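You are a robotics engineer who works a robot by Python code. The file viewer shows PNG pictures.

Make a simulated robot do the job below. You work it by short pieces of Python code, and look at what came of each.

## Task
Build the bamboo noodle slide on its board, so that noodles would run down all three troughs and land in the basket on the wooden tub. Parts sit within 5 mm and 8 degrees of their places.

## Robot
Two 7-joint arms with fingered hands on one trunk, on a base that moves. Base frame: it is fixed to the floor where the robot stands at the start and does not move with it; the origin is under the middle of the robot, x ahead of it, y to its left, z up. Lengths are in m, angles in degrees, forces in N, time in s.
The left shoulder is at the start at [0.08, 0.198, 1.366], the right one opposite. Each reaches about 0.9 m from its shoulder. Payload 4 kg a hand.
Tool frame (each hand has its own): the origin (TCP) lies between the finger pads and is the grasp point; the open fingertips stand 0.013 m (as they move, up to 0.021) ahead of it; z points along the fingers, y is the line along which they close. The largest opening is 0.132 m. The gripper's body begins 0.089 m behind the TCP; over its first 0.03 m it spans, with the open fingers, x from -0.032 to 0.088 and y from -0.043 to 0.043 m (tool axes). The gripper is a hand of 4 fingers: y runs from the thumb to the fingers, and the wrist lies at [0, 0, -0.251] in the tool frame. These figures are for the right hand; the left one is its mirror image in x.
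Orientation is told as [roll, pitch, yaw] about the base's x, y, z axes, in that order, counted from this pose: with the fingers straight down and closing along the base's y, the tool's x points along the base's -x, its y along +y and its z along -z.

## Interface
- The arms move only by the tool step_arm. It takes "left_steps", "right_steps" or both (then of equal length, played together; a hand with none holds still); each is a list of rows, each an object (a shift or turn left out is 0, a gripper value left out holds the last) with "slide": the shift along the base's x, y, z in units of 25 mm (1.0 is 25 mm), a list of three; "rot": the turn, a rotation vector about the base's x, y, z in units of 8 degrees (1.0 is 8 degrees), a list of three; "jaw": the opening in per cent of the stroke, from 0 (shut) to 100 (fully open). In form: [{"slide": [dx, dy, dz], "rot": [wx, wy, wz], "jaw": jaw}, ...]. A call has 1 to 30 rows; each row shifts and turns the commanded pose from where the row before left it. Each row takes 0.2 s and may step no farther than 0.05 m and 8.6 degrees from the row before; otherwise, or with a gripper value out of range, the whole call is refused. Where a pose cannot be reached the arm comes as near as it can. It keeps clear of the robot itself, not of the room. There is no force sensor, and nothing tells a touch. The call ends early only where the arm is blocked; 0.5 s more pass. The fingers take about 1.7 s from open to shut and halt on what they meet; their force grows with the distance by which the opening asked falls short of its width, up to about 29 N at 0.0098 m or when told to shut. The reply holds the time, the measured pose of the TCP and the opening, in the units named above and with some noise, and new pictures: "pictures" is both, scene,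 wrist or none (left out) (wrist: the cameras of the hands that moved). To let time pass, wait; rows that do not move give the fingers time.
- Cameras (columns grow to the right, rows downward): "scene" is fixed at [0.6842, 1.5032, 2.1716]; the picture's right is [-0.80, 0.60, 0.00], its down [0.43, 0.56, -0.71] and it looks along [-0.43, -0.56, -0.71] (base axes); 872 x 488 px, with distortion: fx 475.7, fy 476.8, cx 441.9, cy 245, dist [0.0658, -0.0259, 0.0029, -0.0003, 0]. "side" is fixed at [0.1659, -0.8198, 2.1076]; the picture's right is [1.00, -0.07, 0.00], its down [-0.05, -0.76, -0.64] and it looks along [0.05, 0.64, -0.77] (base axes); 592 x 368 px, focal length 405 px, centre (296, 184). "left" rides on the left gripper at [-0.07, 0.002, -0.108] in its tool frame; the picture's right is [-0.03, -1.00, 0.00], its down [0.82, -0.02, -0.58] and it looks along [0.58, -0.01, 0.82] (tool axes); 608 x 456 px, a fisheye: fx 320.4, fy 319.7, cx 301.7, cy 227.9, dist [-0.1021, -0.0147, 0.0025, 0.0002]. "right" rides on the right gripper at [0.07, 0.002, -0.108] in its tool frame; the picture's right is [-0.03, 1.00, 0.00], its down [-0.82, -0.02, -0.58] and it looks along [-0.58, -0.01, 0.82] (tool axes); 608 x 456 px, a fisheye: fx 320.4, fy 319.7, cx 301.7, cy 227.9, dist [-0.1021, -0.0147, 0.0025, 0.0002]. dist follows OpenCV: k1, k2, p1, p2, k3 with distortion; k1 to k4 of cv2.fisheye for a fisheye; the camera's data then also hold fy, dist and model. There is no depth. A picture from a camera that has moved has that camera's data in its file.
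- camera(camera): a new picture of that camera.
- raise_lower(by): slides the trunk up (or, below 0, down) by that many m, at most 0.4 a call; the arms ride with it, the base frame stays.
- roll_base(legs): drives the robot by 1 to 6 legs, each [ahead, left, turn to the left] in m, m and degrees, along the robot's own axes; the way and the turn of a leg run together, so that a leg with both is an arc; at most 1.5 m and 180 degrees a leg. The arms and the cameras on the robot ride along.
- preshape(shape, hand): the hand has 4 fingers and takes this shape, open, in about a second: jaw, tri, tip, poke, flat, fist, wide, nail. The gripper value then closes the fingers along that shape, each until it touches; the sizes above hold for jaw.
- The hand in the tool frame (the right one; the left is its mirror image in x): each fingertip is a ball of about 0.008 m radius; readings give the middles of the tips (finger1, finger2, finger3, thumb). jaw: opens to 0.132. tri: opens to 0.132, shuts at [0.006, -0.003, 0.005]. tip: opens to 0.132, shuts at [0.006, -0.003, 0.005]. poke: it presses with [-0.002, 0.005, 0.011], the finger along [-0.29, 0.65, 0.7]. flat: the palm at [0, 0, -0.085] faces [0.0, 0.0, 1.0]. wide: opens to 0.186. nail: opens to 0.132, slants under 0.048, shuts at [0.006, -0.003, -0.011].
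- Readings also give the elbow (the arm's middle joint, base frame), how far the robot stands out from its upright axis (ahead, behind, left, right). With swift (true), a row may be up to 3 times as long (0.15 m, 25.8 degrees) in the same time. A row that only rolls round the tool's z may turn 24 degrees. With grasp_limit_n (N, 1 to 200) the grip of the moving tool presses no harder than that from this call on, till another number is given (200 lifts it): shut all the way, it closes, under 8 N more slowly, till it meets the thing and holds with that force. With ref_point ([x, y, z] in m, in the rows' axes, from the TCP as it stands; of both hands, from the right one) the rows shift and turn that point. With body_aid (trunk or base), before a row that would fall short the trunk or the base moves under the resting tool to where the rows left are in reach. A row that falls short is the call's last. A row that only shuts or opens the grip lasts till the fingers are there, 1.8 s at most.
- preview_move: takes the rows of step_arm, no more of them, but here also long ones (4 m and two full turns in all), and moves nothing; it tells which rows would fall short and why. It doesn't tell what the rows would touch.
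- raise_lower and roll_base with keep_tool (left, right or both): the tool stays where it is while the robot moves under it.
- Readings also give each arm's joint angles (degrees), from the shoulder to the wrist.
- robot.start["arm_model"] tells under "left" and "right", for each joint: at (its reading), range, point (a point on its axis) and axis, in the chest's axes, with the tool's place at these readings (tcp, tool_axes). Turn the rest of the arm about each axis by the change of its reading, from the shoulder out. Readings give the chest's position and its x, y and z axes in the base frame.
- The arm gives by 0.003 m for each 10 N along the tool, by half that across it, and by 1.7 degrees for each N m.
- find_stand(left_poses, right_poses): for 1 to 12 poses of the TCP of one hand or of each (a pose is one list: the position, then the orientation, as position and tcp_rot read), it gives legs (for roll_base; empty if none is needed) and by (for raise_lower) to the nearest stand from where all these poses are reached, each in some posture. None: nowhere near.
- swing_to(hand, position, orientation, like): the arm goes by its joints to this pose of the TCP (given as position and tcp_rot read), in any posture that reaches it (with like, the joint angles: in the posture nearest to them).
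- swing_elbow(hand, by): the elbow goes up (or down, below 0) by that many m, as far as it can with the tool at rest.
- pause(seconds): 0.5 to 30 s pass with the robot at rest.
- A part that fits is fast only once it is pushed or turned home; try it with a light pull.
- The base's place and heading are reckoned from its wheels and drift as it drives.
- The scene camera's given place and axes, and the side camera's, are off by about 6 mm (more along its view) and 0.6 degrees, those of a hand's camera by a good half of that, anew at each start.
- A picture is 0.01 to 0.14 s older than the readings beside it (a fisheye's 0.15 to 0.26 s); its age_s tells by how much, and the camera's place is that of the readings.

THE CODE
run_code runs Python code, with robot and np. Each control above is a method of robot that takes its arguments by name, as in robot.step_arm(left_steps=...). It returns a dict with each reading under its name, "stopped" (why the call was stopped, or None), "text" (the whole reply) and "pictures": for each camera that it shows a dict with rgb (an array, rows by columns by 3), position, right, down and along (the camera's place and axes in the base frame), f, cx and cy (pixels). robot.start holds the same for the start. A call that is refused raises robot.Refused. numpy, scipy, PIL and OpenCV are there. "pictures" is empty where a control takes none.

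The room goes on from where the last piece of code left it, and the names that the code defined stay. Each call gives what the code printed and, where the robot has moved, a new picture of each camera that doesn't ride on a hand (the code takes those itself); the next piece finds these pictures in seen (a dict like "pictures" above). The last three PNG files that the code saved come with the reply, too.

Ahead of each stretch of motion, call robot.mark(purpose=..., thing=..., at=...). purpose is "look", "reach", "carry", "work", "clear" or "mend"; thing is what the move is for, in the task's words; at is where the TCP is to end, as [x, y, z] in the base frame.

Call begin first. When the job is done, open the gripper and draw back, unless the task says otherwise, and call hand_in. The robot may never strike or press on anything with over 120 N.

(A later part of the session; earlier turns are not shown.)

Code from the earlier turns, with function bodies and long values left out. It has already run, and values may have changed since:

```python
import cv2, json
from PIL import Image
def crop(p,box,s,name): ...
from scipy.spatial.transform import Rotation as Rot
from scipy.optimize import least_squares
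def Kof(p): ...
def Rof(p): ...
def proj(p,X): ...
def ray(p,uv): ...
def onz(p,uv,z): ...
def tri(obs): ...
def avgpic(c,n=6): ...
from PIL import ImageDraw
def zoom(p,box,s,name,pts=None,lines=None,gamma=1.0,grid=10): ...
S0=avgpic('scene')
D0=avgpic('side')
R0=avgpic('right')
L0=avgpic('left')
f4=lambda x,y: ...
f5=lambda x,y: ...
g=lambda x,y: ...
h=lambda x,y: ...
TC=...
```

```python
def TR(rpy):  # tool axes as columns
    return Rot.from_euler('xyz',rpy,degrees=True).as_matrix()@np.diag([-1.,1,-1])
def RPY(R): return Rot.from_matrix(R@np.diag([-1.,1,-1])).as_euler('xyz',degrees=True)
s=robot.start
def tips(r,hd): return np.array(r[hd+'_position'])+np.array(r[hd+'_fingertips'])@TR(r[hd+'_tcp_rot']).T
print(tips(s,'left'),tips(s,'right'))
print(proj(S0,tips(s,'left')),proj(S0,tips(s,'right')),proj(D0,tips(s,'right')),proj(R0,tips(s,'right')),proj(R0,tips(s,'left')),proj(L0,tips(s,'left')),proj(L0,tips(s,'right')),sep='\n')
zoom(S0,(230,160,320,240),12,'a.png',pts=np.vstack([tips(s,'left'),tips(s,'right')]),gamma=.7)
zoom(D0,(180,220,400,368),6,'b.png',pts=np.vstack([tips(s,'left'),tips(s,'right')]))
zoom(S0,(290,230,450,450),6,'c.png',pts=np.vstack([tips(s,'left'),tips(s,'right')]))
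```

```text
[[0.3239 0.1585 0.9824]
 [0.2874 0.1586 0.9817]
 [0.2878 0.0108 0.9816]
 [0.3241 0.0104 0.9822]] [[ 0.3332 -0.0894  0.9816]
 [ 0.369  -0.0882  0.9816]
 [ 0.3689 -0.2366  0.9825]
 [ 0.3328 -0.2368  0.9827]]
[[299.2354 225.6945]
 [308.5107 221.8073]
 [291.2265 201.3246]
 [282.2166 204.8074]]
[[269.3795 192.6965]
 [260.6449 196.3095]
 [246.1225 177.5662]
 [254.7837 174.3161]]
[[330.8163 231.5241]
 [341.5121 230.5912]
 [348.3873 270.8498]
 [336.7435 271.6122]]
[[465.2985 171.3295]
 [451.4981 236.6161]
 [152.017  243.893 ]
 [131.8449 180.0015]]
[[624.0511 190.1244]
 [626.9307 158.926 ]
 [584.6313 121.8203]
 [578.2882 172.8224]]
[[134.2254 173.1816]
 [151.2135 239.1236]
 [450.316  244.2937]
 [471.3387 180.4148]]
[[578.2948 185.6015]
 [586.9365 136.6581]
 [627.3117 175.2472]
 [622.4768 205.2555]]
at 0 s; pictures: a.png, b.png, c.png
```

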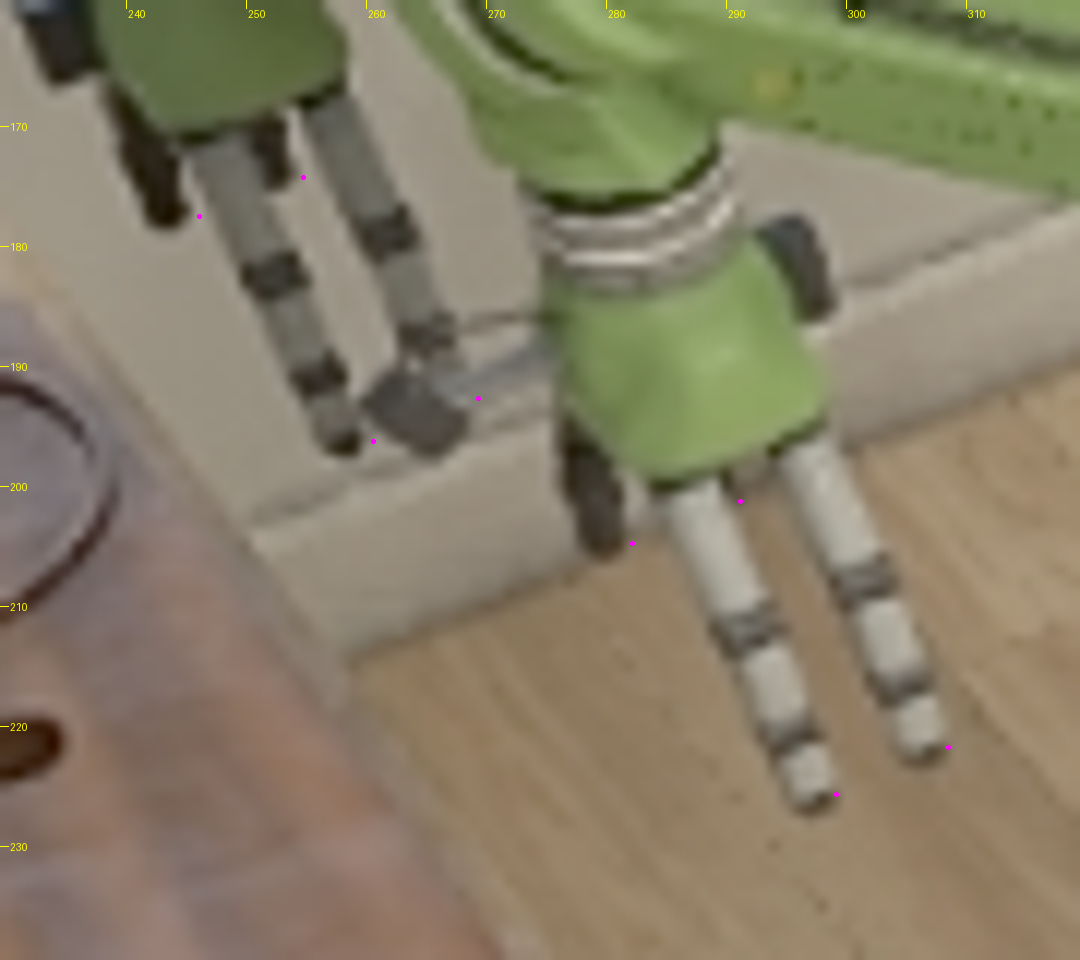

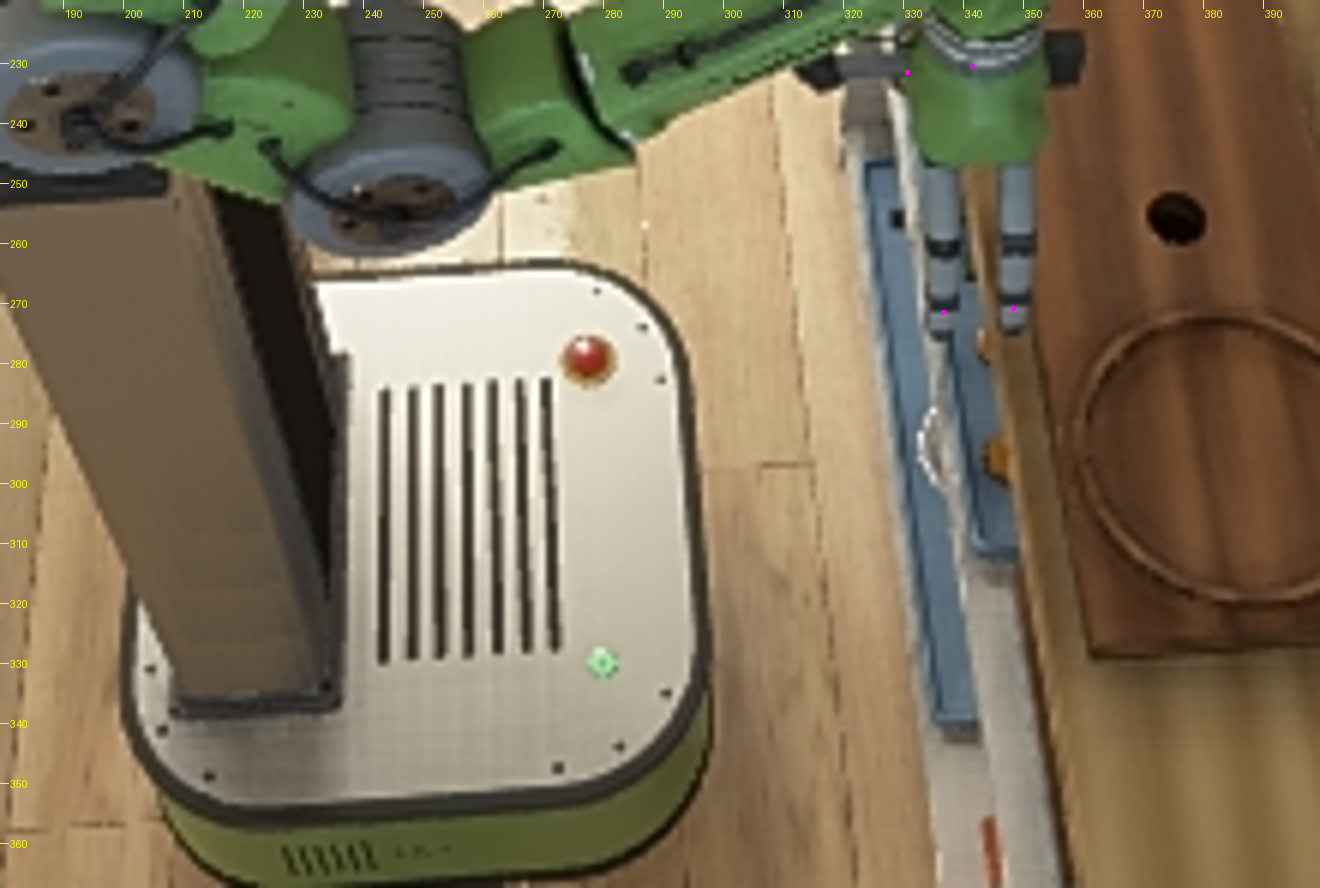

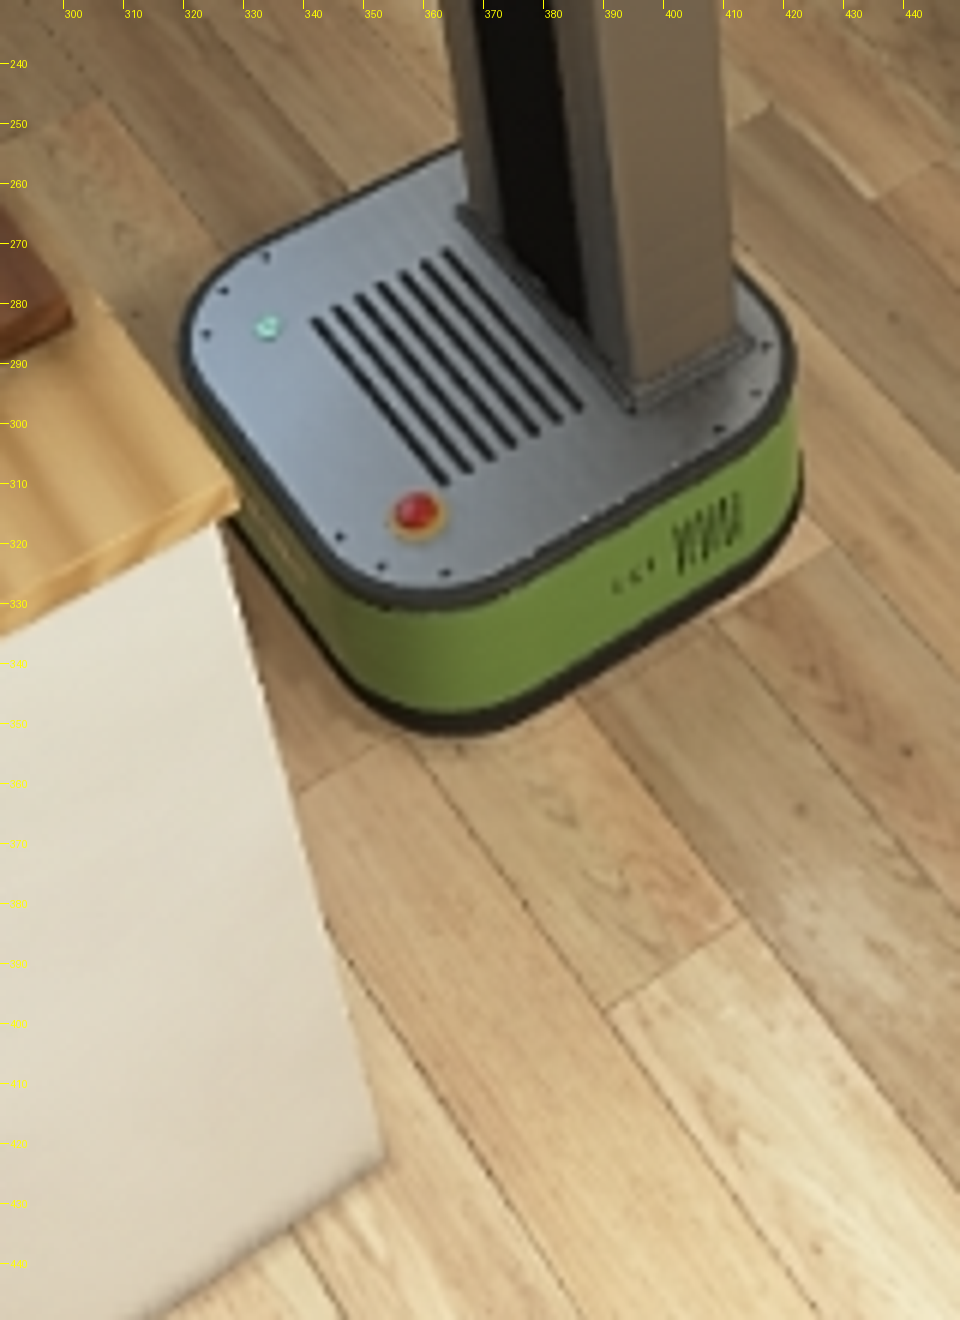

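```python
S0['cam']='scene';D0['cam']='side';R0['cam']='right';L0['cam']='left'
CAL={c:np.zeros(6) for c in('scene','side','left','right')}
def cor(p,cal=None):
    d=(cal or CAL)[p['cam']]; q=dict(p); R=Rof(p)
    u,_,vt=np.linalg.svd(R); R=u@vt
    q['position']=p['position']+R.T@d[:3]
    R2=Rot.from_rotvec(d[3:]).as_matrix()@R
    q['right'],q['down'],q['along']=R2; return q
OBS=[];KN=[]
def ob(p,n,uv,sg=0.5): OBS.append((p,n,np.array(uv,float),sg))
def kn(p,X,uv,sg=0.7): KN.append((p,np.array(X,float),np.array(uv,float),sg))
Z=lambda box,s:(lambda x,y:(box[0]+x/s-.5,box[1]+y/s-.5))
for n,(a,b) in TC.items(): ob(S0,n,g(*a),.4 if n[0]=='p' else .8); ob(D0,n,h(*b),.4 if n[0]=='p' else .8)
a7=Z((180,140),7);b7=Z((300,150),7);c3=Z((100,150),3);a12=Z((230,160),12);b6=Z((180,220),6);c6=Z((290,230),6)
for n,a,b in [('h1',(355,577),(532,743)),('h2',(492,778),(459,419)),('h3',(644,1006),(397,145)),('bd_fl',(503,1146),(535,92)),('bd_fr',(63,424),(836,1213)),('bd_nr',(358,316),(429,1243))]:
    ob(S0,n,a7(*a),.3 if n[0]=='h' else .7); ob(D0,n,b7(*b),.3 if n[0]=='h' else .7)
ob(R0,'h1',c3(726,381));ob(R0,'h3',c3(1447,311));ob(R0,'bd_fl',c3(1417,420),1);ob(R0,'A_on',c3(527,680),1.2);ob(R0,'A_of',c3(528,722),1.2)
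ob(S0,'bd_nl',a7(848,972),.7);ob(L0,'bd_nl',(61.5,55),2)
for n,a,b,l in [('led',(268,327),(602,662),(375,121)),('sl1',(445,484),(546,380),(288.5,128.7)),('sl2',(315,318),(555,651),(369.3,132.3)),('sl3',(579,409),(385,389),(288,172)),('sl4',(446,250),(383,662),(364,174)),('sc1',(340,537),(660,379),(291.3,96.5)),('sc2',(446,573),(597,291),(260,113.7)),('sc3',(206,333),(666,693),(385.5,106.7)),('sc4',(266,257),(558,768),(398.3,135.5))]:
    ob(S0,n,c6(*a));ob(D0,n,b6(*b));ob(L0,n,l,.7)
tl=tips(s,'left');tr_=tips(s,'right')
kn(S0,tl[0],a12(809,790));kn(S0,tl[1],a12(919,744));kn(S0,tl[3],a12(600,536));kn(S0,tr_[1],a12(339,434));kn(S0,tr_[2],a12(163,208))
kn(D0,tr_[2],b6(1014,320));kn(D0,tr_[3],b6(941,323))
kn(R0,tr_[0],c3(1100,57),1.5);kn(R0,tr_[1],c3(1057,260),1.5);kn(R0,tr_[2],c3(167,275),1.5);kn(R0,tr_[3],c3(110,76),1.5)
kn(L0,tl[0],(134,167.5),1.5);kn(L0,tl[1],(149.5,235),1.5);kn(L0,tl[2],(445.5,241),1.5);kn(L0,tl[3],(463.5,174),1.5)
LEVEL=[['h1','h2','h3','bd_fl','bd_fr','bd_nr','bd_nl'],['sl1','sl2','sl3','sl4']]
PT={}
def BA(verbose=True):
    names=sorted({o[1] for o in OBS}); cams=list(CAL)
    names=[n for n in names if sum(o[1]==n for o in OBS)>=2]
    x0=np.concatenate([CAL[c] for c in cams]+[PT[n] if n in PT else tri([(cor(o[0]),o[2]) for o in OBS if o[1]==n])[0] for n in names])
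    def res(x,lab=False):
        cal={c:x[6*i:6*i+6] for i,c in enumerate(cams)}; P=dict(zip(names,x[24:].reshape(-1,3))); r=[];L=[];cc={}
        def C(p):
            if id(p) not in cc: cc[id(p)]=cor(p,cal)
            return cc[id(p)]
        for p,n,uv,sg in OBS:
            if n in P: e=proj(C(p),P[n])[0]-uv; r+=list(e/sg); L.append((p['cam'],n,e))
        for p,X,uv,sg in KN: e=proj(C(p),X)[0]-uv; r+=list(e/sg); L.append((p['cam'],'known',e))
        for c in cams:
            k=1 if c in('scene','side') else .55
            r+=list(cal[c][:3]/(k*np.array([.005,.005,.008])))+list(cal[c][3:]/(k*np.radians(.5)))
        for G in LEVEL:
            z=np.array([P[n][2] for n in G if n in P]); r+=list((z-z.mean())/.0004)
        return L if lab else np.array(r)
    o=least_squares(res,x0,loss='soft_l1',x_scale=.01)
    for i,c in enumerate(cams): CAL[c]=o.x[6*i:6*i+6]
    PT.update(zip(names,o.x[24:].reshape(-1,3)))
    if verbose:
        for c in cams: print(c,CAL[c][:3]*1000,np.degrees(CAL[c][3:]))
        for n in names: print(n,PT[n])
        print([(c,n,e.round(1)) for c,n,e in res(o.x,True) if np.linalg.norm(e)>1.3])
BA()
zt=PT['sl1'][2]
print('base front',onz(cor(D0),[b6(697,450),b6(712,690)],zt),onz(cor(S0),[c6(250,490)],zt))
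print('cabinet',onz(cor(S0),c6(388,1160),0),tri([(cor(S0),c6(237,480)),(cor(D0),f5(14,93))]))
print('table edge',onz(cor(R0),[(300,155),(400,151)],.855),onz(cor(L0),[(300,31)],.855), 'shelf',onz(cor(R0),[(300,72)],.0),onz(cor(D0),[b6(900,600)],.0))
```

```text
scene [0.497  0.1432 0.4943] [ 0.0837 -0.2646 -0.1236]
side [-1.6816  0.2479  4.3697] [-0.1947 -0.17   -0.0281]
left [ 1.6582  2.4243 -2.2851] [ 0.1008 -0.1329 -0.0591]
right [-0.6487  1.5647 -1.0381] [-0.0188  0.193   0.1467]
A_cf [0.7001 0.0206 0.9559]
A_cn [0.6517 0.0279 0.9508]
A_of [ 0.6823 -0.2067  0.9119]
A_on [ 0.6343 -0.2029  0.9127]
B_cf [ 0.7605 -0.2028  0.9509]
B_cn [ 0.7113 -0.1999  0.9502]
B_of [0.7796 0.0272 0.9152]
B_on [0.7319 0.0339 0.9084]
C_cf [0.8549 0.011  0.9528]
C_cn [0.8072 0.0164 0.95  ]
C_of [ 0.8376 -0.2183  0.9135]
bd_fl [0.5809 0.3106 0.8817]
bd_fr [ 0.5778 -0.3687  0.8817]
bd_nl [0.4082 0.3057 0.8817]
bd_nr [ 0.3996 -0.3692  0.8817]
h1 [ 0.4913 -0.1292  0.8818]
h2 [0.492  0.0701 0.8818]
h3 [0.4927 0.2696 0.8818]
led [ 0.1455 -0.1264  0.2559]
pL [ 0.8065 -0.2906  1.0986]
pM [ 0.7294 -0.2841  1.0362]
pS [ 0.652  -0.2781  0.9751]
sc1 [0.2042 0.106  0.253 ]
sc2 [0.1548 0.1903 0.2545]
sc3 [ 0.1918 -0.1529  0.2556]
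sc4 [ 0.108  -0.2019  0.2537]
sl1 [0.1095 0.112  0.2534]
sl2 [ 0.1088 -0.1138  0.2534]
sl3 [-0.0234  0.1126  0.2534]
sl4 [-0.0234 -0.1126  0.2534]
[('scene', 'bd_nl', array([-2. , -0.1])), ('left', 'bd_nl', array([-0.4,  2.4])), ('right', 'known', array([ 0.8, -2.3])), ('right', 'known', array([-0.8,  1.6])), ('left', 'known', array([-0.4, -2.3])), ('left', 'known', array([1.6, 0.9]))]
base front [[ 0.2294  0.0415  0.2534]
 [ 0.2267 -0.1526  0.2534]] [[0.2405 0.0191 0.2534]]
cabinet [[0.399  0.4628 0.    ]] (array([0.4019, 0.4683, 0.8533]), [array([-6. ,  2.1]), array([-4.6, -0.7])])
table edge [[ 0.3804 -0.1653  0.855 ]
 [ 0.376  -0.0813  0.855 ]] [[0.3813 0.086  0.855 ]] shelf [[ 0.4083 -0.1727  0.    ]] [[0.4071 0.0054 0.    ]]
at 0 s; pictures: none, as the robot has not moved
```

```python
def circ(c,r,n=60):
    t=np.linspace(0,2*np.pi,n); return np.array(c)+np.stack([r*np.cos(t),r*np.sin(t),0*t],1)
zoom(cor(S0),(140,265,230,365),12,'a.png'); zoom(cor(D0),(395,135,465,215),14,'b.png')
```

```text
at 0 s; pictures: a.png, b.png
```

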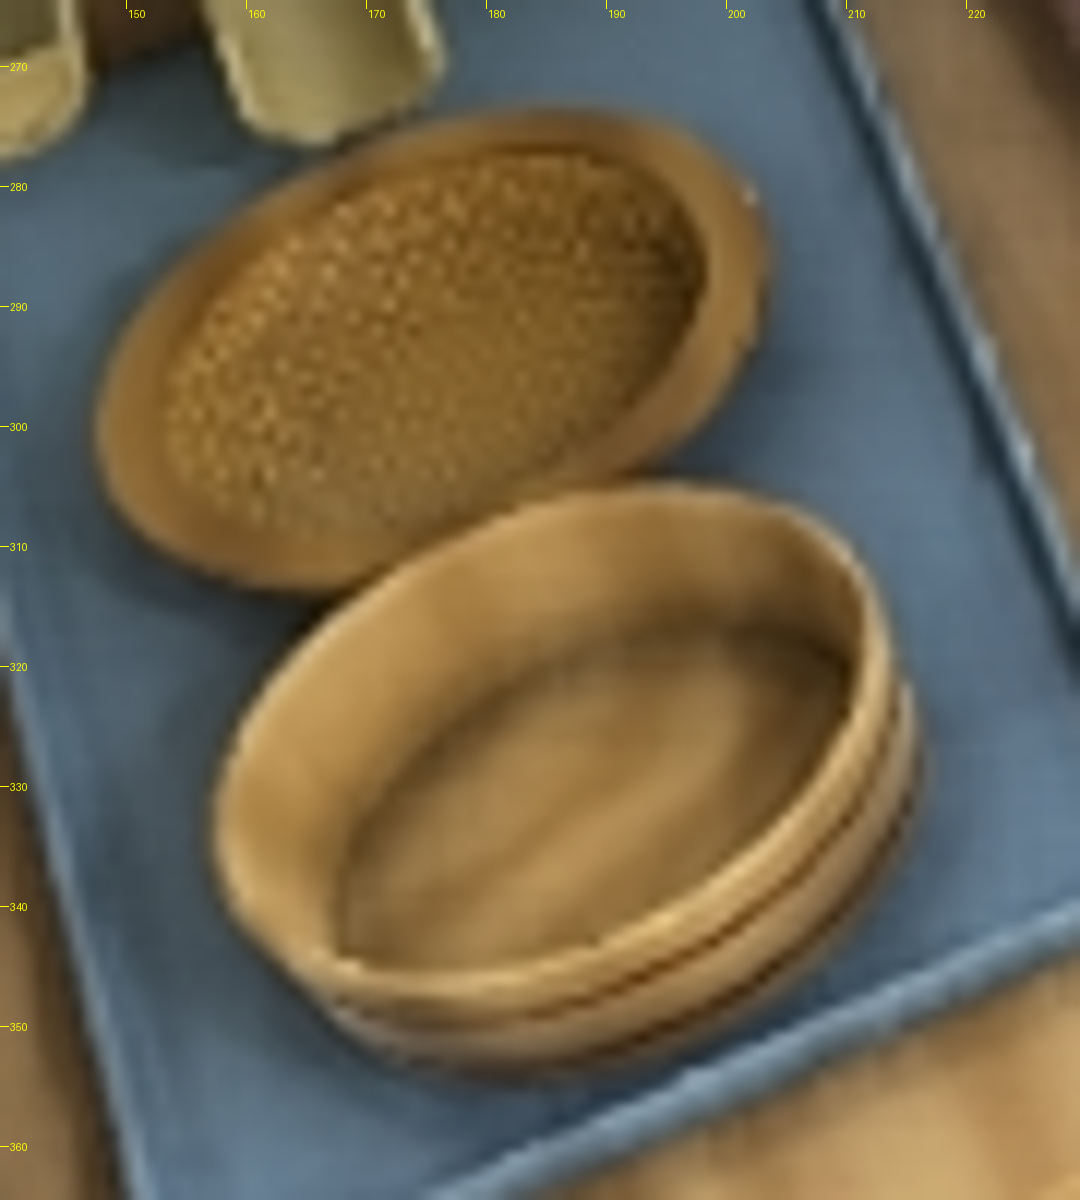

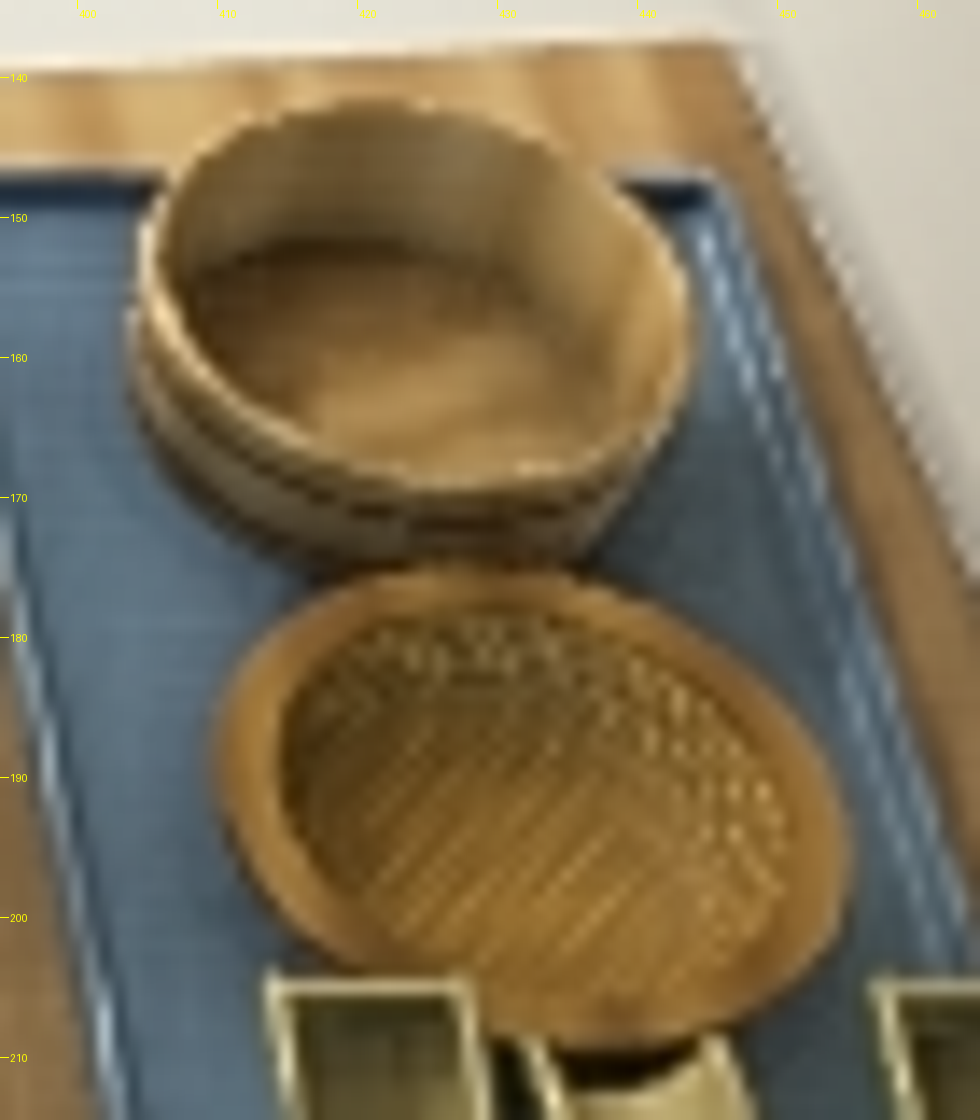

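```python
def fitcirc(sets,x0,fixz=None):
    def res(x):
        z=x[2] if fixz is None else fixz; r=[]
        for p,uv in sets:
            P=onz(p,uv,z); r+=list(np.hypot(P[:,0]-x[0],P[:,1]-x[1])-x[3])
        return np.array(r+[(x[2]-z)])
    o=least_squares(res,x0,x_scale=.01); return o.x,float(np.std(o.fun)*1000)
A=Z((140,265),12);B=Z((395,135),14)
Sc,Dc,Rc=cor(S0),cor(D0),cor(R0)
print('tub top',fitcirc([(Sc,[A(*q) for q in[(213,820),(250,705),(350,595),(500,515),(660,482),(790,510),(865,575),(890,660),(850,770),(740,880),(600,960),(440,995),(310,975),(230,900)]]),(Dc,[B(*q) for q in[(138,255),(175,175),(260,118),(380,100),(500,125),(610,190),(690,300),(670,410),(590,472),(460,492),(320,462),(200,385)]])],[.776,.3,.91,.075]))
print('tub inner bottom',fitcirc([(Sc,[A(*q) for q in[(335,900),(370,810),(450,725),(560,660),(700,625),(800,640)]]),(Dc,[B(*q) for q in[(200,280),(270,250),(370,240),(470,262),(550,310)]])],[.776,.3,.87,.065]))
print('tub outer bottom',fitcirc([(Sc,[A(*q) for q in[(400,1060),(520,1082),(650,1055),(780,985),(880,880),(920,790)]]),(Dc,[B(*q) for q in[(150,440),(220,525),(310,570),(590,555)]])],[.776,.3,.87,.065]))
print('basket',fitcirc([(Sc,[A(*q) for q in[(95,420),(130,320),(230,215),(400,130),(560,107),(690,135),(770,240),(750,350),(670,445),(300,592),(180,565),(115,500)]]),(Dc,[B(*q) for q in[(215,760),(250,660),(340,590),(470,566),(600,585),(730,650),(820,745),(853,860),(820,965),(730,1030),(620,1050),(330,950),(250,870)]])],[.766,.126,.89,.08]))
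print('basket inner',fitcirc([(Sc,[A(*q) for q in[(165,410),(200,315),(290,225),(420,165),(560,145),(660,180),(708,270),(680,360),(600,435)]]),(Dc,[B(*q) for q in[(280,760),(310,675),(390,622),(490,608),(610,632),(720,700),(785,800),(330,890)]])],[.766,.126,.89,.07]))
print('ring crest',fitcirc([(Dc,[b7(*q) for q in[(418,990),(450,910),(560,859),(680,893),(760,965),(780,1040),(740,1145),(630,1188),(500,1140),(440,1070)]]),(Rc,[c3(*q) for q in[(130,215),(230,186),(350,208),(450,280),(520,380),(505,480),(440,532),(350,545)]])],[.49,-.275,.886,.075]))
print('hole',fitcirc([(Rc,[c3(*q) for q in[(672,385),(690,355),(735,343),(770,356),(781,378),(760,408),(720,419),(685,409)]])],[.49,-.13,.882,.017],fixz=.8818))
print('hole bottom z', onz(Rc,[c3(728,375)],.86), 'board near edge top/bot',onz(Rc,[c3(728,130)],.8818),onz(Rc,[c3(728,87)],.857))
# arm model
AM=robot.start['arm_model']
def FK(hd,q,full=False):
    m=AM[hd]; R=np.eye(3); t=np.zeros(3); P=[];Ax=[]
    for i in range(7):
        a=np.array(m['axis'][i]);a/=np.linalg.norm(a);p=np.array(m['point'][i])
        P.append(R@p+t);Ax.append(R@a)
        Ri=Rot.from_rotvec(a*np.radians(q[i]-m['at'][i])).as_matrix()
        t=R@(p-Ri@p)+t; R=R@Ri
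    out=(R@np.array(m['tcp'])+t, R@np.array(m['tool_axes']).T)
    return out+(np.array(P),) if full else out
def IK(hd,p,R,chest,q0=None):
    m=AM[hd]; rg=np.array(m['range']); q0=np.clip(np.array(m['at'] if q0 is None else q0,float),rg[:,0]+.1,rg[:,1]-.1)
    def res(q):
        a,b=FK(hd,q); return np.r_[(a+chest-p)*1000,np.degrees(Rot.from_matrix(b@R.T).as_rotvec())*3,(q-q0)*.003]
    o=least_squares(res,q0,bounds=(rg[:,0],rg[:,1])); return o.x.round(0),np.linalg.norm(o.fun[:6]).round(1)
for hd in AM:
    P=np.array(AM[hd]['point']); print(np.linalg.norm(np.diff(P,axis=0),axis=1))
print(robot.find_stand(right_poses=[[.824,-.10,.93,0,0,90],[.8065,-.29,1.08,0,0,0],[.8065,-.29,1.12,0,0,0],[.492,.27,1.17,0,0,90]],left_poses=[[.776,.3,.89,0,0,90],[.49,-.275,.93,0,0,90]])['text'])
```

```text
tub top (array([0.7764, 0.3018, 0.9147, 0.08  ]), 1.0510923862580728)
tub inner bottom (array([0.7782, 0.3021, 0.8678, 0.068 ]), 0.4783402668403323)
tub outer bottom (array([0.7781, 0.3012, 0.8662, 0.0752]), 0.6713396141442385)
basket (array([0.7637, 0.1265, 0.8951, 0.0864]), 0.9707056618624542)
basket inner (array([0.7628, 0.1263, 0.8962, 0.0693]), 0.7343288000577575)
ring crest (array([ 0.4925, -0.2734,  0.8876,  0.0809]), 1.39714230658715)
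hole (array([ 0.4917, -0.1291,  0.8818,  0.017 ]), 0.19485460391878845)
hole bottom z [[ 0.5093 -0.1256  0.86  ]] board near edge top/bot [[ 0.4017 -0.1331  0.8818]] [[ 0.4016 -0.1304  0.857 ]]
[0.1    0.1679 0.1718 0.1041 0.2075 0.07  ]
[0.1    0.1679 0.1717 0.1041 0.2075 0.07  ]
legs: None
by: None
at 0 s; pictures: scene, side
```

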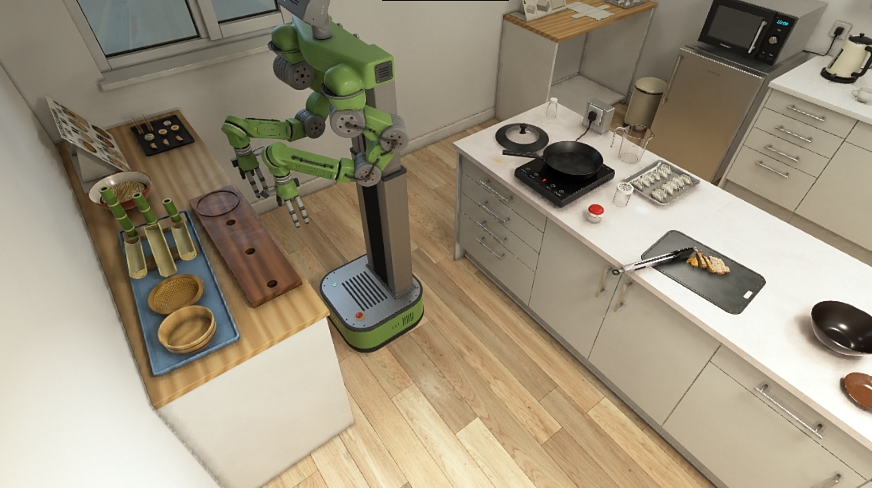

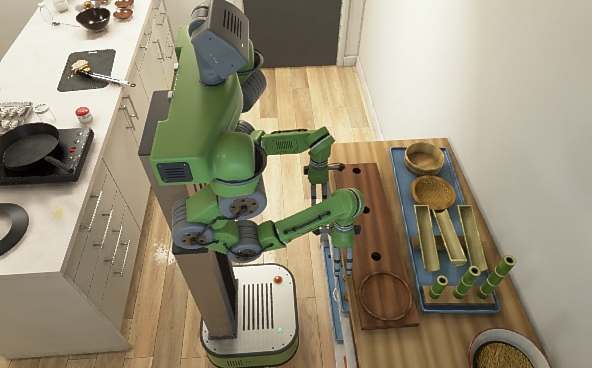

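```python
def Rz(a): return Rot.from_euler('z',a,degrees=True).as_matrix()
def Ry(a): return Rot.from_euler('y',a,degrees=True).as_matrix()
def Rx(a): return Rot.from_euler('x',a,degrees=True).as_matrix()
DN=np.diag([-1.,1,-1])
# planar analysis: wrist point and tool z only
m=AM['right'];P=np.array(m['point']);e=np.array([.9921,.1258,0])
pl=np.stack([(P-P[1])@e,(P-P[1])[:,2]],1); print(pl)
ax5=np.array(m['axis'][4]); print('ax5 elev',np.degrees(np.arcsin(ax5[2])), 'links',[np.degrees(np.arctan2(*(pl[j]-pl[i])[::-1])) for i,j in((1,2),(2,3),(3,5),(4,5))])
def rot2(v,a): c,s_=np.cos(a),np.sin(a); return np.stack([c*v[0]-s_*v[1],s_*v[0]+c*v[1]],-1)
q2,q3,q4=np.meshgrid(np.arange(-64,123,2.),np.arange(-24,94,2.),np.arange(6,146,2.),indexing='ij')
d2=np.radians(q2-m['at'][1]);d3=d2+np.radians(q3-m['at'][2]);d4=d3+np.radians(q4-m['at'][3])
W=(rot2(pl[2]-pl[1],d2)+rot2(pl[3]-pl[2],d3)+rot2(pl[5]-pl[3],d4)).reshape(-1,2); EL=(d4+np.arcsin(ax5[2])).ravel()
from scipy.spatial import cKDTree
KD=cKDTree(W)
def feas(hd,p,R,chest):
    z=R[:,2]; w=np.array(p)-.251*z-chest-np.array([.0791,.1975*(1 if hd=='left' else -1),0])
    r=np.hypot(w[0],w[1]); idx=KD.query_ball_point([r,w[2]],.004)
    if not idx: return None
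    el=EL[idx]; f=np.stack([np.cos(el)*w[0]/r,np.cos(el)*w[1]/r,np.sin(el)],1)
    return np.degrees(np.arccos(f@z)).min()
def zr(hd,p,R,bx,by=0):
    ok=[z for z in np.arange(1.05,1.435,.01) if (feas(hd,p,R,np.array([bx,by,z])) or 999)<116]
    return (round(min(ok),2),round(max(ok),2)) if ok else None
for r in np.arange(.25,.66,.03):
    ok=[dz for dz in np.arange(-.5,.4,.01) if (feas('right',[r+.0791,-.1975,dz-.251],DN,np.zeros(3)) or 999)<116]
    print(round(r,2),(round(min(ok),2),round(max(ok),2)) if ok else None)
RT=Rz(-4)@Rx(10)@Rz(90)@DN; print(RT)
PS=[('left','tub',[.777,.302,.89],DN),('left','basket',[.763,.126,.885],DN),('left','ring',[.492,-.273,.91],DN),('left','ringup',[.492,-.273,.99],DN),
('right','pS',[.652,-.278,.96],DN),('right','pM',[.729,-.284,1.02],DN),('right','pL',[.8065,-.29,1.08],DN),('right','pLup',[.8065,-.29,1.12],DN),
('right','h1',[.492,-.129,1.0],DN),('right','h2',[.492,.07,1.06],DN),('right','h3',[.492,.27,1.12],DN),
('right','A',[.667,-.09,.93],RT),('right','B',[.746,-.085,.93],Rx(-10)@DN),('right','C',[.823,-.1,.93],RT),('right','t1',[.492,-.129,1.05],RT),('right','t2',[.492,.07,1.11],RT),('right','t3',[.492,.27,1.17],RT),
('left','A',[.667,-.09,.93],RT),('left','B',[.746,-.085,.93],Rx(-10)@DN),('left','t1',[.492,-.129,1.05],RT),('left','t2',[.492,.07,1.11],RT),('left','t3',[.492,.27,1.17],RT)]
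for hd,n,p,R in PS: print(hd,n,[zr(hd,p,R,bx) for bx in(.08,.11)])
```

```text
[[ 0.      0.1   ]
 [ 0.      0.    ]
 [-0.1337 -0.1016]
 [-0.0166 -0.2272]
 [ 0.087  -0.2171]
 [ 0.2737 -0.1266]
 [ 0.2737 -0.1966]]
ax5 elev 25.855309260389205 links [np.float64(-142.76398279836712), np.float64(-47.022413329469), np.float64(19.111372659296237), np.float64(25.861902575328006)]
0.25 (np.float64(-0.5), np.float64(-0.12))
0.28 (np.float64(-0.5), np.float64(-0.12))
0.31 (np.float64(-0.5), np.float64(-0.12))
0.34 (np.float64(-0.5), np.float64(-0.11))
0.37 (np.float64(-0.5), np.float64(-0.11))
0.4 (np.float64(-0.5), np.float64(-0.09))
0.43 (np.float64(-0.48), np.float64(-0.07))
0.46 (np.float64(-0.45), np.float64(-0.04))
0.49 (np.float64(-0.42), np.float64(0.01))
0.52 (np.float64(-0.39), np.float64(0.03))
0.55 (np.float64(-0.34), np.float64(0.05))
0.58 (np.float64(-0.29), np.float64(0.08))
0.61 (np.float64(-0.22), np.float64(0.22))
0.64 (np.float64(-0.11), np.float64(0.11))
[[-0.0687 -0.9976  0.0121]
 [-0.9824  0.0698  0.1732]
 [-0.1736  0.     -0.9848]]
left tub [(np.float64(1.05), np.float64(1.31)), (np.float64(1.05), np.float64(1.39))]
left basket [(np.float64(1.05), np.float64(1.36)), (np.float64(1.05), np.float64(1.43))]
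left ring [(np.float64(1.08), np.float64(1.43)), (np.float64(1.1), np.float64(1.43))]
left ringup [(np.float64(1.16), np.float64(1.43)), (np.float64(1.18), np.float64(1.43))]
right pS [(np.float64(1.19), np.float64(1.43)), (np.float64(1.23), np.float64(1.43))]
right pM [(np.float64(1.19), np.float64(1.43)), (np.float64(1.22), np.float64(1.43))]
right pL [None, (np.float64(1.15), np.float64(1.43))]
right pLup [None, (np.float64(1.19), np.float64(1.43))]
right h1 [(np.float64(1.36), np.float64(1.43)), (np.float64(1.37), np.float64(1.43))]
right h2 [(np.float64(1.38), np.float64(1.43)), (np.float64(1.4), np.float64(1.43))]
right h3 [(np.float64(1.3), np.float64(1.43)), (np.float64(1.32), np.float64(1.43))]
right A [(np.float64(1.12), np.float64(1.43)), (np.float64(1.14), np.float64(1.43))]
right B [(np.float64(1.06), np.float64(1.4)), (np.float64(1.12), np.float64(1.43))]
right C [None, (np.float64(1.05), np.float64(1.32))]
right t1 [(np.float64(1.4), np.float64(1.43)), (np.float64(1.41), np.float64(1.43))]
right t2 [(np.float64(1.4), np.float64(1.43)), (np.float64(1.41), np.float64(1.43))]
right t3 [(np.float64(1.27), np.float64(1.43)), (np.float64(1.29), np.float64(1.43))]
left A [(np.float64(1.1), np.float64(1.41)), (np.float64(1.14), np.float64(1.43))]
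left B [(np.float64(1.05), np.float64(1.32)), (np.float64(1.05), np.float64(1.41))]
left t1 [(np.float64(1.33), np.float64(1.43)), (np.float64(1.35), np.float64(1.43))]
left t2 [None, None]
left t3 [None, None]
at 0 s; pictures: none, as the robot has not moved
```

```python
robot.mark(purpose='reach',thing='wooden tub',at=[0.777,0.302,0.90])
r=robot.roll_base(legs=[[0.115,0,0]]); print(r['text'])
def snap(c,n=4):
    p=avgpic(c,n); p['cam']=c; return p
S1,D1,R1,L1=[snap(c) for c in('scene','side','right','left')]
pts=np.array([PT[n] for n in PT])
zoom(cor(R1),(0,0,608,456),2,'a.png',pts=pts,gamma=.8,grid=50); zoom(cor(L1),(0,0,608,456),2,'b.png',pts=pts,grid=50)
```

```text
time_s: 1.8
left_position: [0.4269, 0.0849, 0.9864]
left_tcp_rot: [0.0, 0.2, 0.0]
left_finger_gap: 0.132
left_shape: jaw
left_fingertips: [[-0.0181, 0.0736, 0.0045], [0.0184, 0.0737, 0.0052], [0.018, -0.0741, 0.0053], [-0.0183, -0.0745, 0.0047]]
left_joint angles: [-26.5, -60.0, 85.7, 88.6, 116.6, 151.9, -126.9]
left_elbow: [0.1624, 0.215, 1.1477]
right_position: [0.4717, -0.1624, 0.9859]
right_tcp_rot: [0.0, 0.3, 0.0]
right_finger_gap: 0.1318
right_shape: jaw
right_fingertips: [[0.0181, 0.0733, 0.0056], [-0.0177, 0.0745, 0.0056], [-0.0178, -0.0739, 0.0047], [0.0183, -0.0741, 0.0045]]
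right_joint angles: [-7.3, -52.8, 83.6, 85.0, 112.9, 156.2, 30.2]
right_elbow: [0.1857, -0.1971, 1.1396]
trunk travel left (down, up): [-0.775, 0.065]
robot x, y, heading: [0.1144, -0.0048, -0.1]
stands out: [0.415, 0.275, 0.338, 0.275]
chest position: [0.1224, 0.0016, 1.3648]
chest axes: [[1.0, 0.0002, -0.003], [-0.0002, 1.0, 0.0001], [0.003, -0.0001, 1.0]]
at 2 s; pictures: scene, side, a.png, b.png
```

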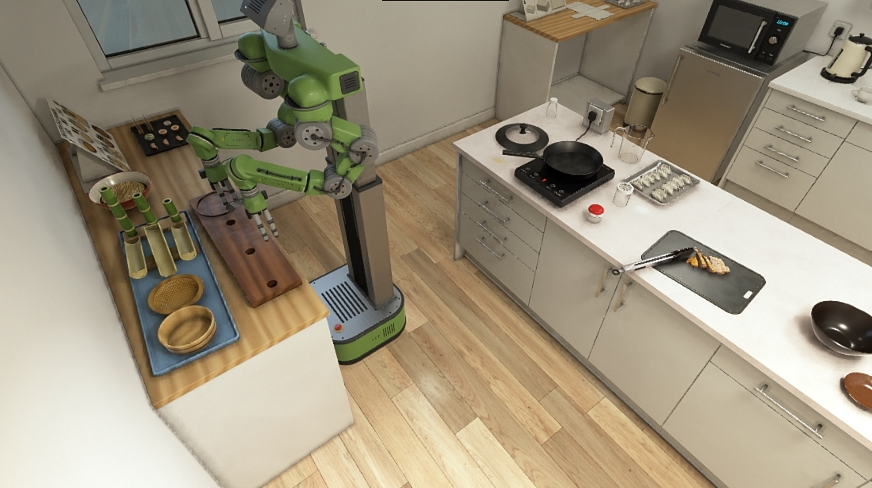

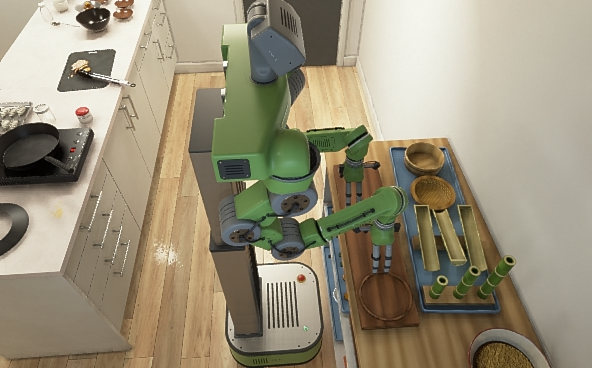

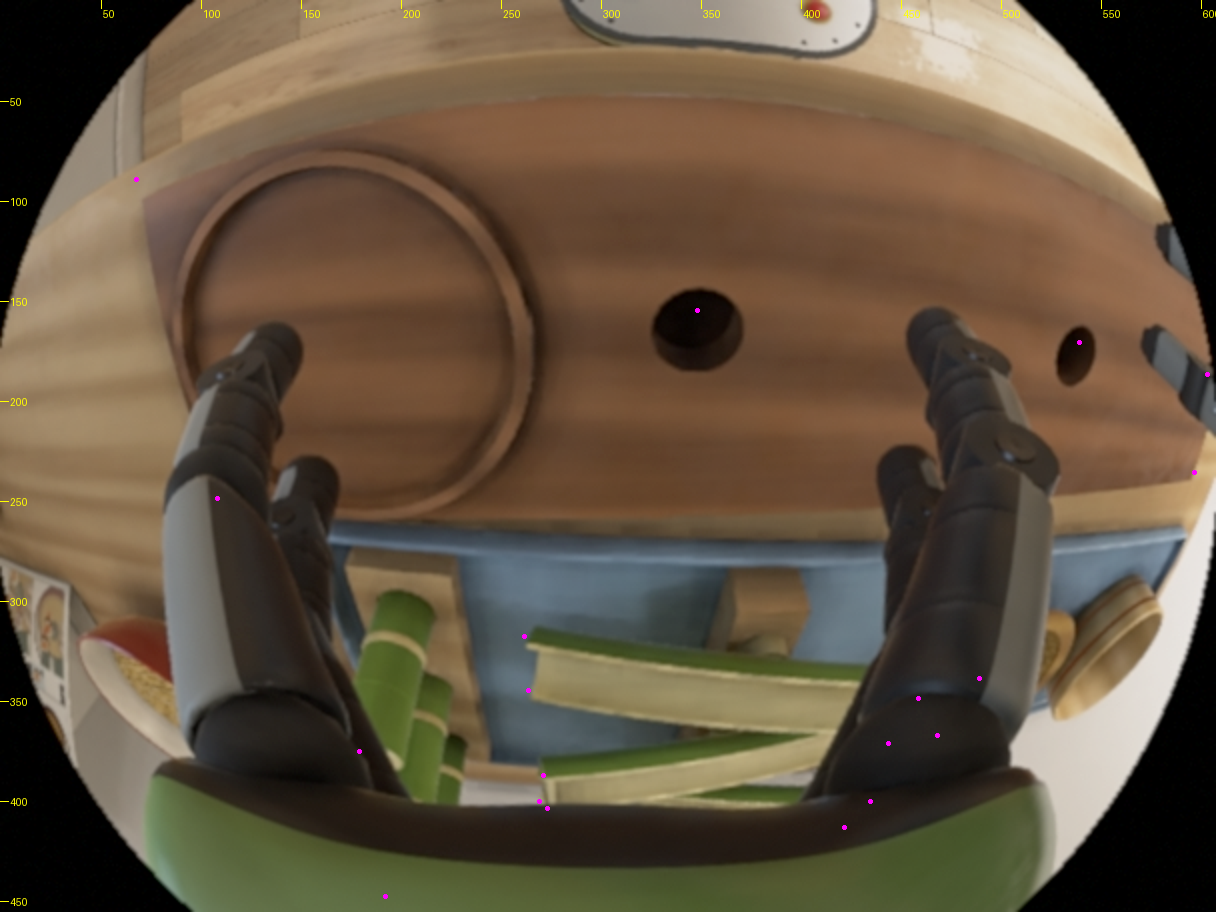

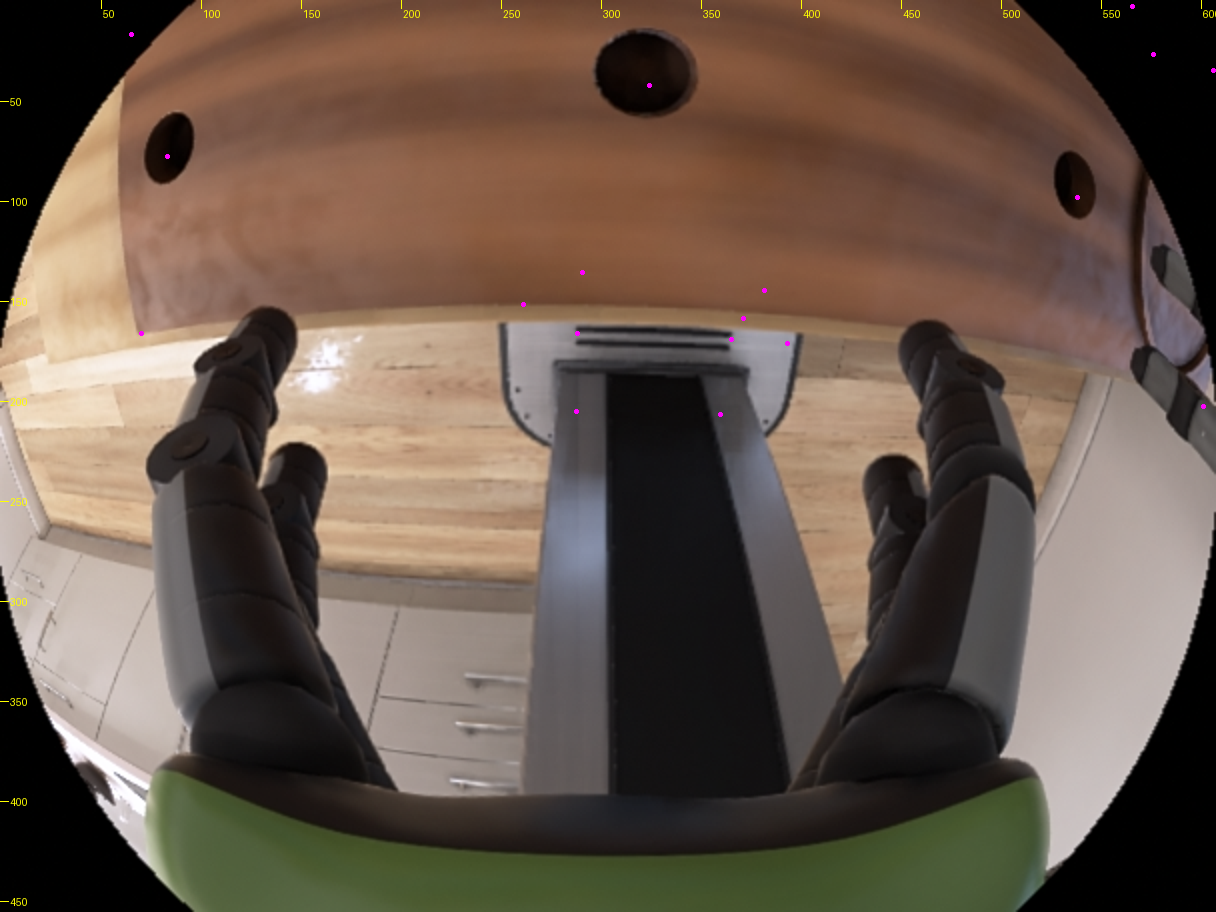

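```python
for i in range(3):
    r=robot.camera(camera='right'); print({k:v for k,v in r.items() if k in('time_s','left_position','left_tcp_rot','right_position','right_tcp_rot','robot x, y, heading','chest position','chest axes')}, r['pictures']['right']['position'],r['pictures']['right']['along'])
print(R1['position'],R1['along'],R0['position'],R0['along'],L1['position'],L0['position'])
bp=np.array([PT[n] for n in PT if n[:2] in('sl','sc','le')])+[.115,0,0]
zoom(cor(D1),(220,250,340,368),8,'a.png',pts=bp); zoom(cor(S1),(300,255,420,370),8,'b.png',pts=bp)
```

```text
{} [ 0.4042 -0.1593  1.0939] [ 0.5757 -0.0139 -0.8176]
{} [ 0.4042 -0.1593  1.0939] [ 0.5757 -0.0139 -0.8176]
{} [ 0.4042 -0.1593  1.0939] [ 0.5757 -0.0139 -0.8176]
[ 0.4042 -0.1593  1.0939] [ 0.5757 -0.0139 -0.8176] [ 0.2815 -0.16    1.095 ] [ 0.5776 -0.0138 -0.8162] [0.4955 0.0872 1.0932] [0.3754 0.087  1.0939]
at 2 s; pictures: a.png, b.png
```

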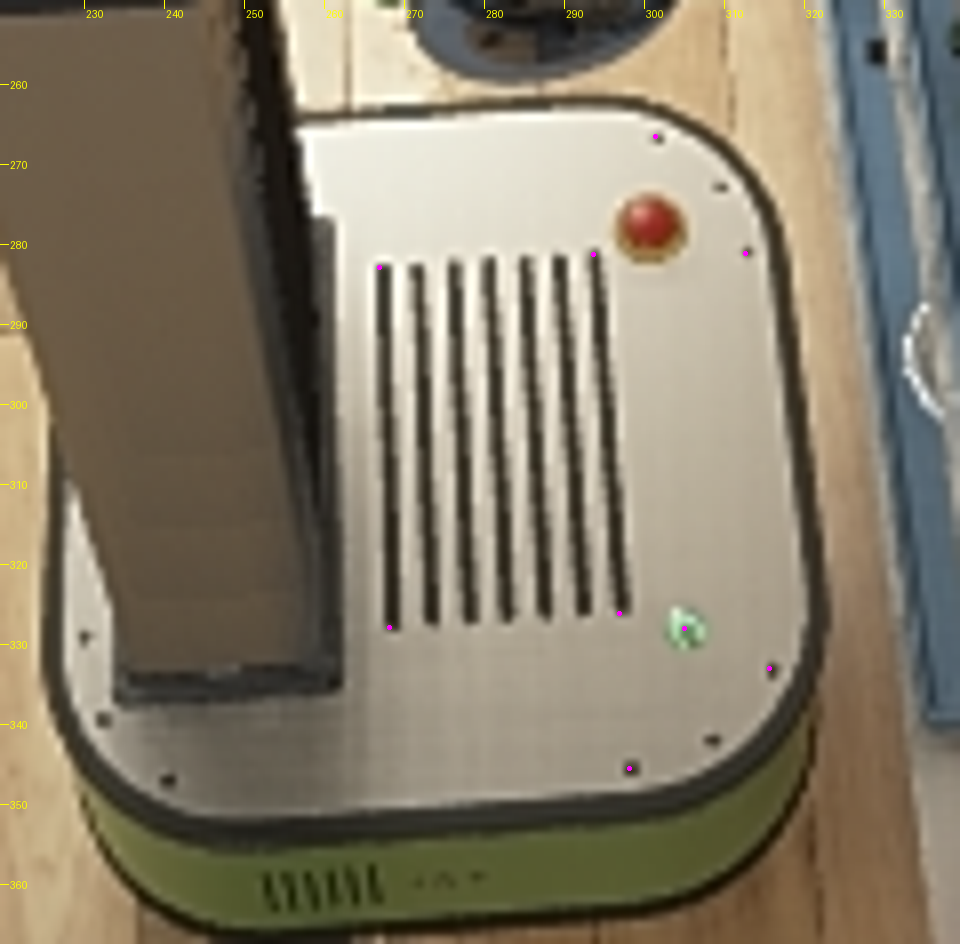

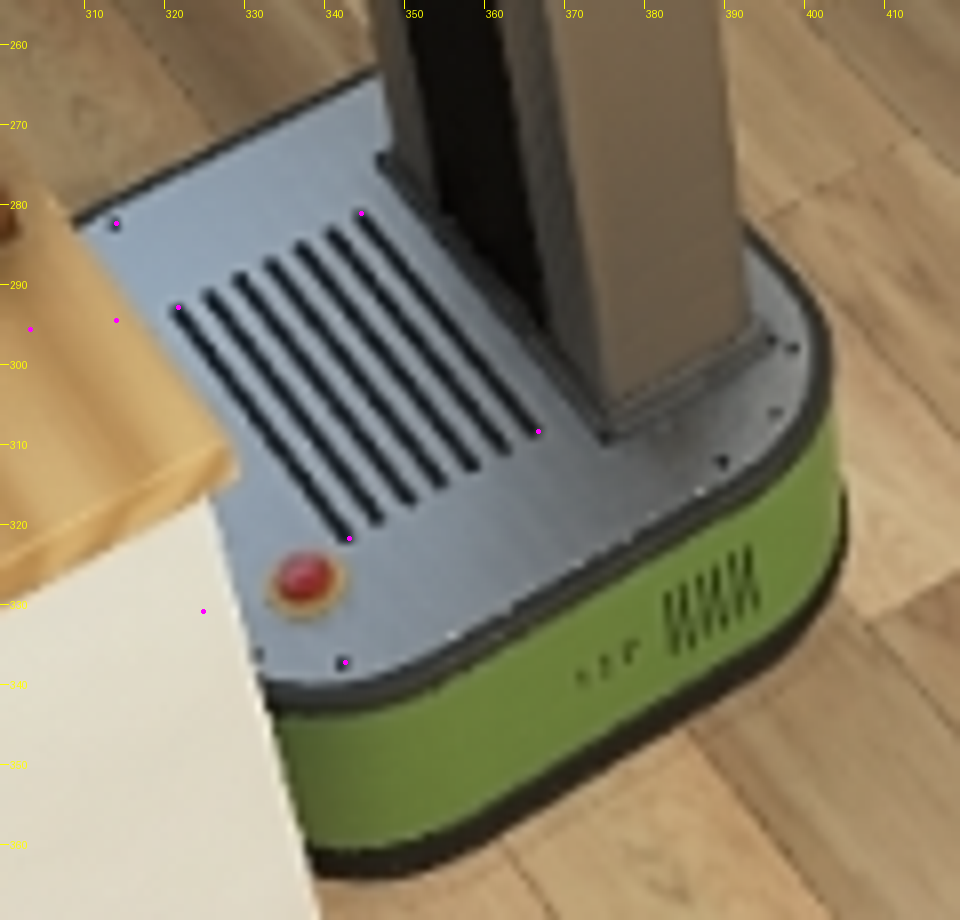

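```python
r=robot.pause(seconds=0.5); print(r['text'])
R1,L1=[snap(c) for c in('right','left')]
print(R1['position'],R1['along'],L1['position'],L1['along'])
zoom(cor(R1),(0,0,608,456),2,'a.png',pts=pts,gamma=.8,grid=50); zoom(cor(L1),(0,0,608,456),2,'b.png',pts=pts,grid=50)
```

```text
time_s: 2.4
left_position: [0.4239, 0.0854, 0.9865]
left_tcp_rot: [0.0, 0.1, 0.0]
left_finger_gap: 0.132
left_shape: jaw
left_fingertips: [[-0.0181, 0.0736, 0.0045], [0.0184, 0.0737, 0.0052], [0.018, -0.0741, 0.0053], [-0.0183, -0.0745, 0.0047]]
left_joint angles: [-26.5, -60.1, 85.6, 88.7, 116.6, 151.9, -126.9]
left_elbow: [0.1624, 0.215, 1.1477]
right_position: [0.4693, -0.1621, 0.9868]
right_tcp_rot: [0.0, 0.2, 0.0]
right_finger_gap: 0.1318
right_shape: jaw
right_fingertips: [[0.0181, 0.0733, 0.0056], [-0.0177, 0.0745, 0.0056], [-0.0178, -0.0739, 0.0047], [0.0183, -0.0741, 0.0045]]
right_joint angles: [-7.3, -52.8, 83.6, 85.0, 112.9, 156.1, 30.2]
right_elbow: [0.1759, -0.1995, 1.1394]
trunk travel left (down, up): [-0.775, 0.065]
robot x, y, heading: [0.1141, -0.0048, -0.1]
stands out: [0.412, 0.275, 0.338, 0.275]
chest position: [0.1188, -0.0006, 1.3655]
chest axes: [[1.0, 0.0002, -0.0006], [-0.0002, 1.0, 0.0001], [0.0006, -0.0001, 1.0]]
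[ 0.3988 -0.1605  1.0953] [ 0.5763 -0.0142 -0.8172] [0.4931 0.0859 1.0949] [-0.5777 -0.0151 -0.8161]
at 2 s; pictures: scene, side, a.png, b.png
```

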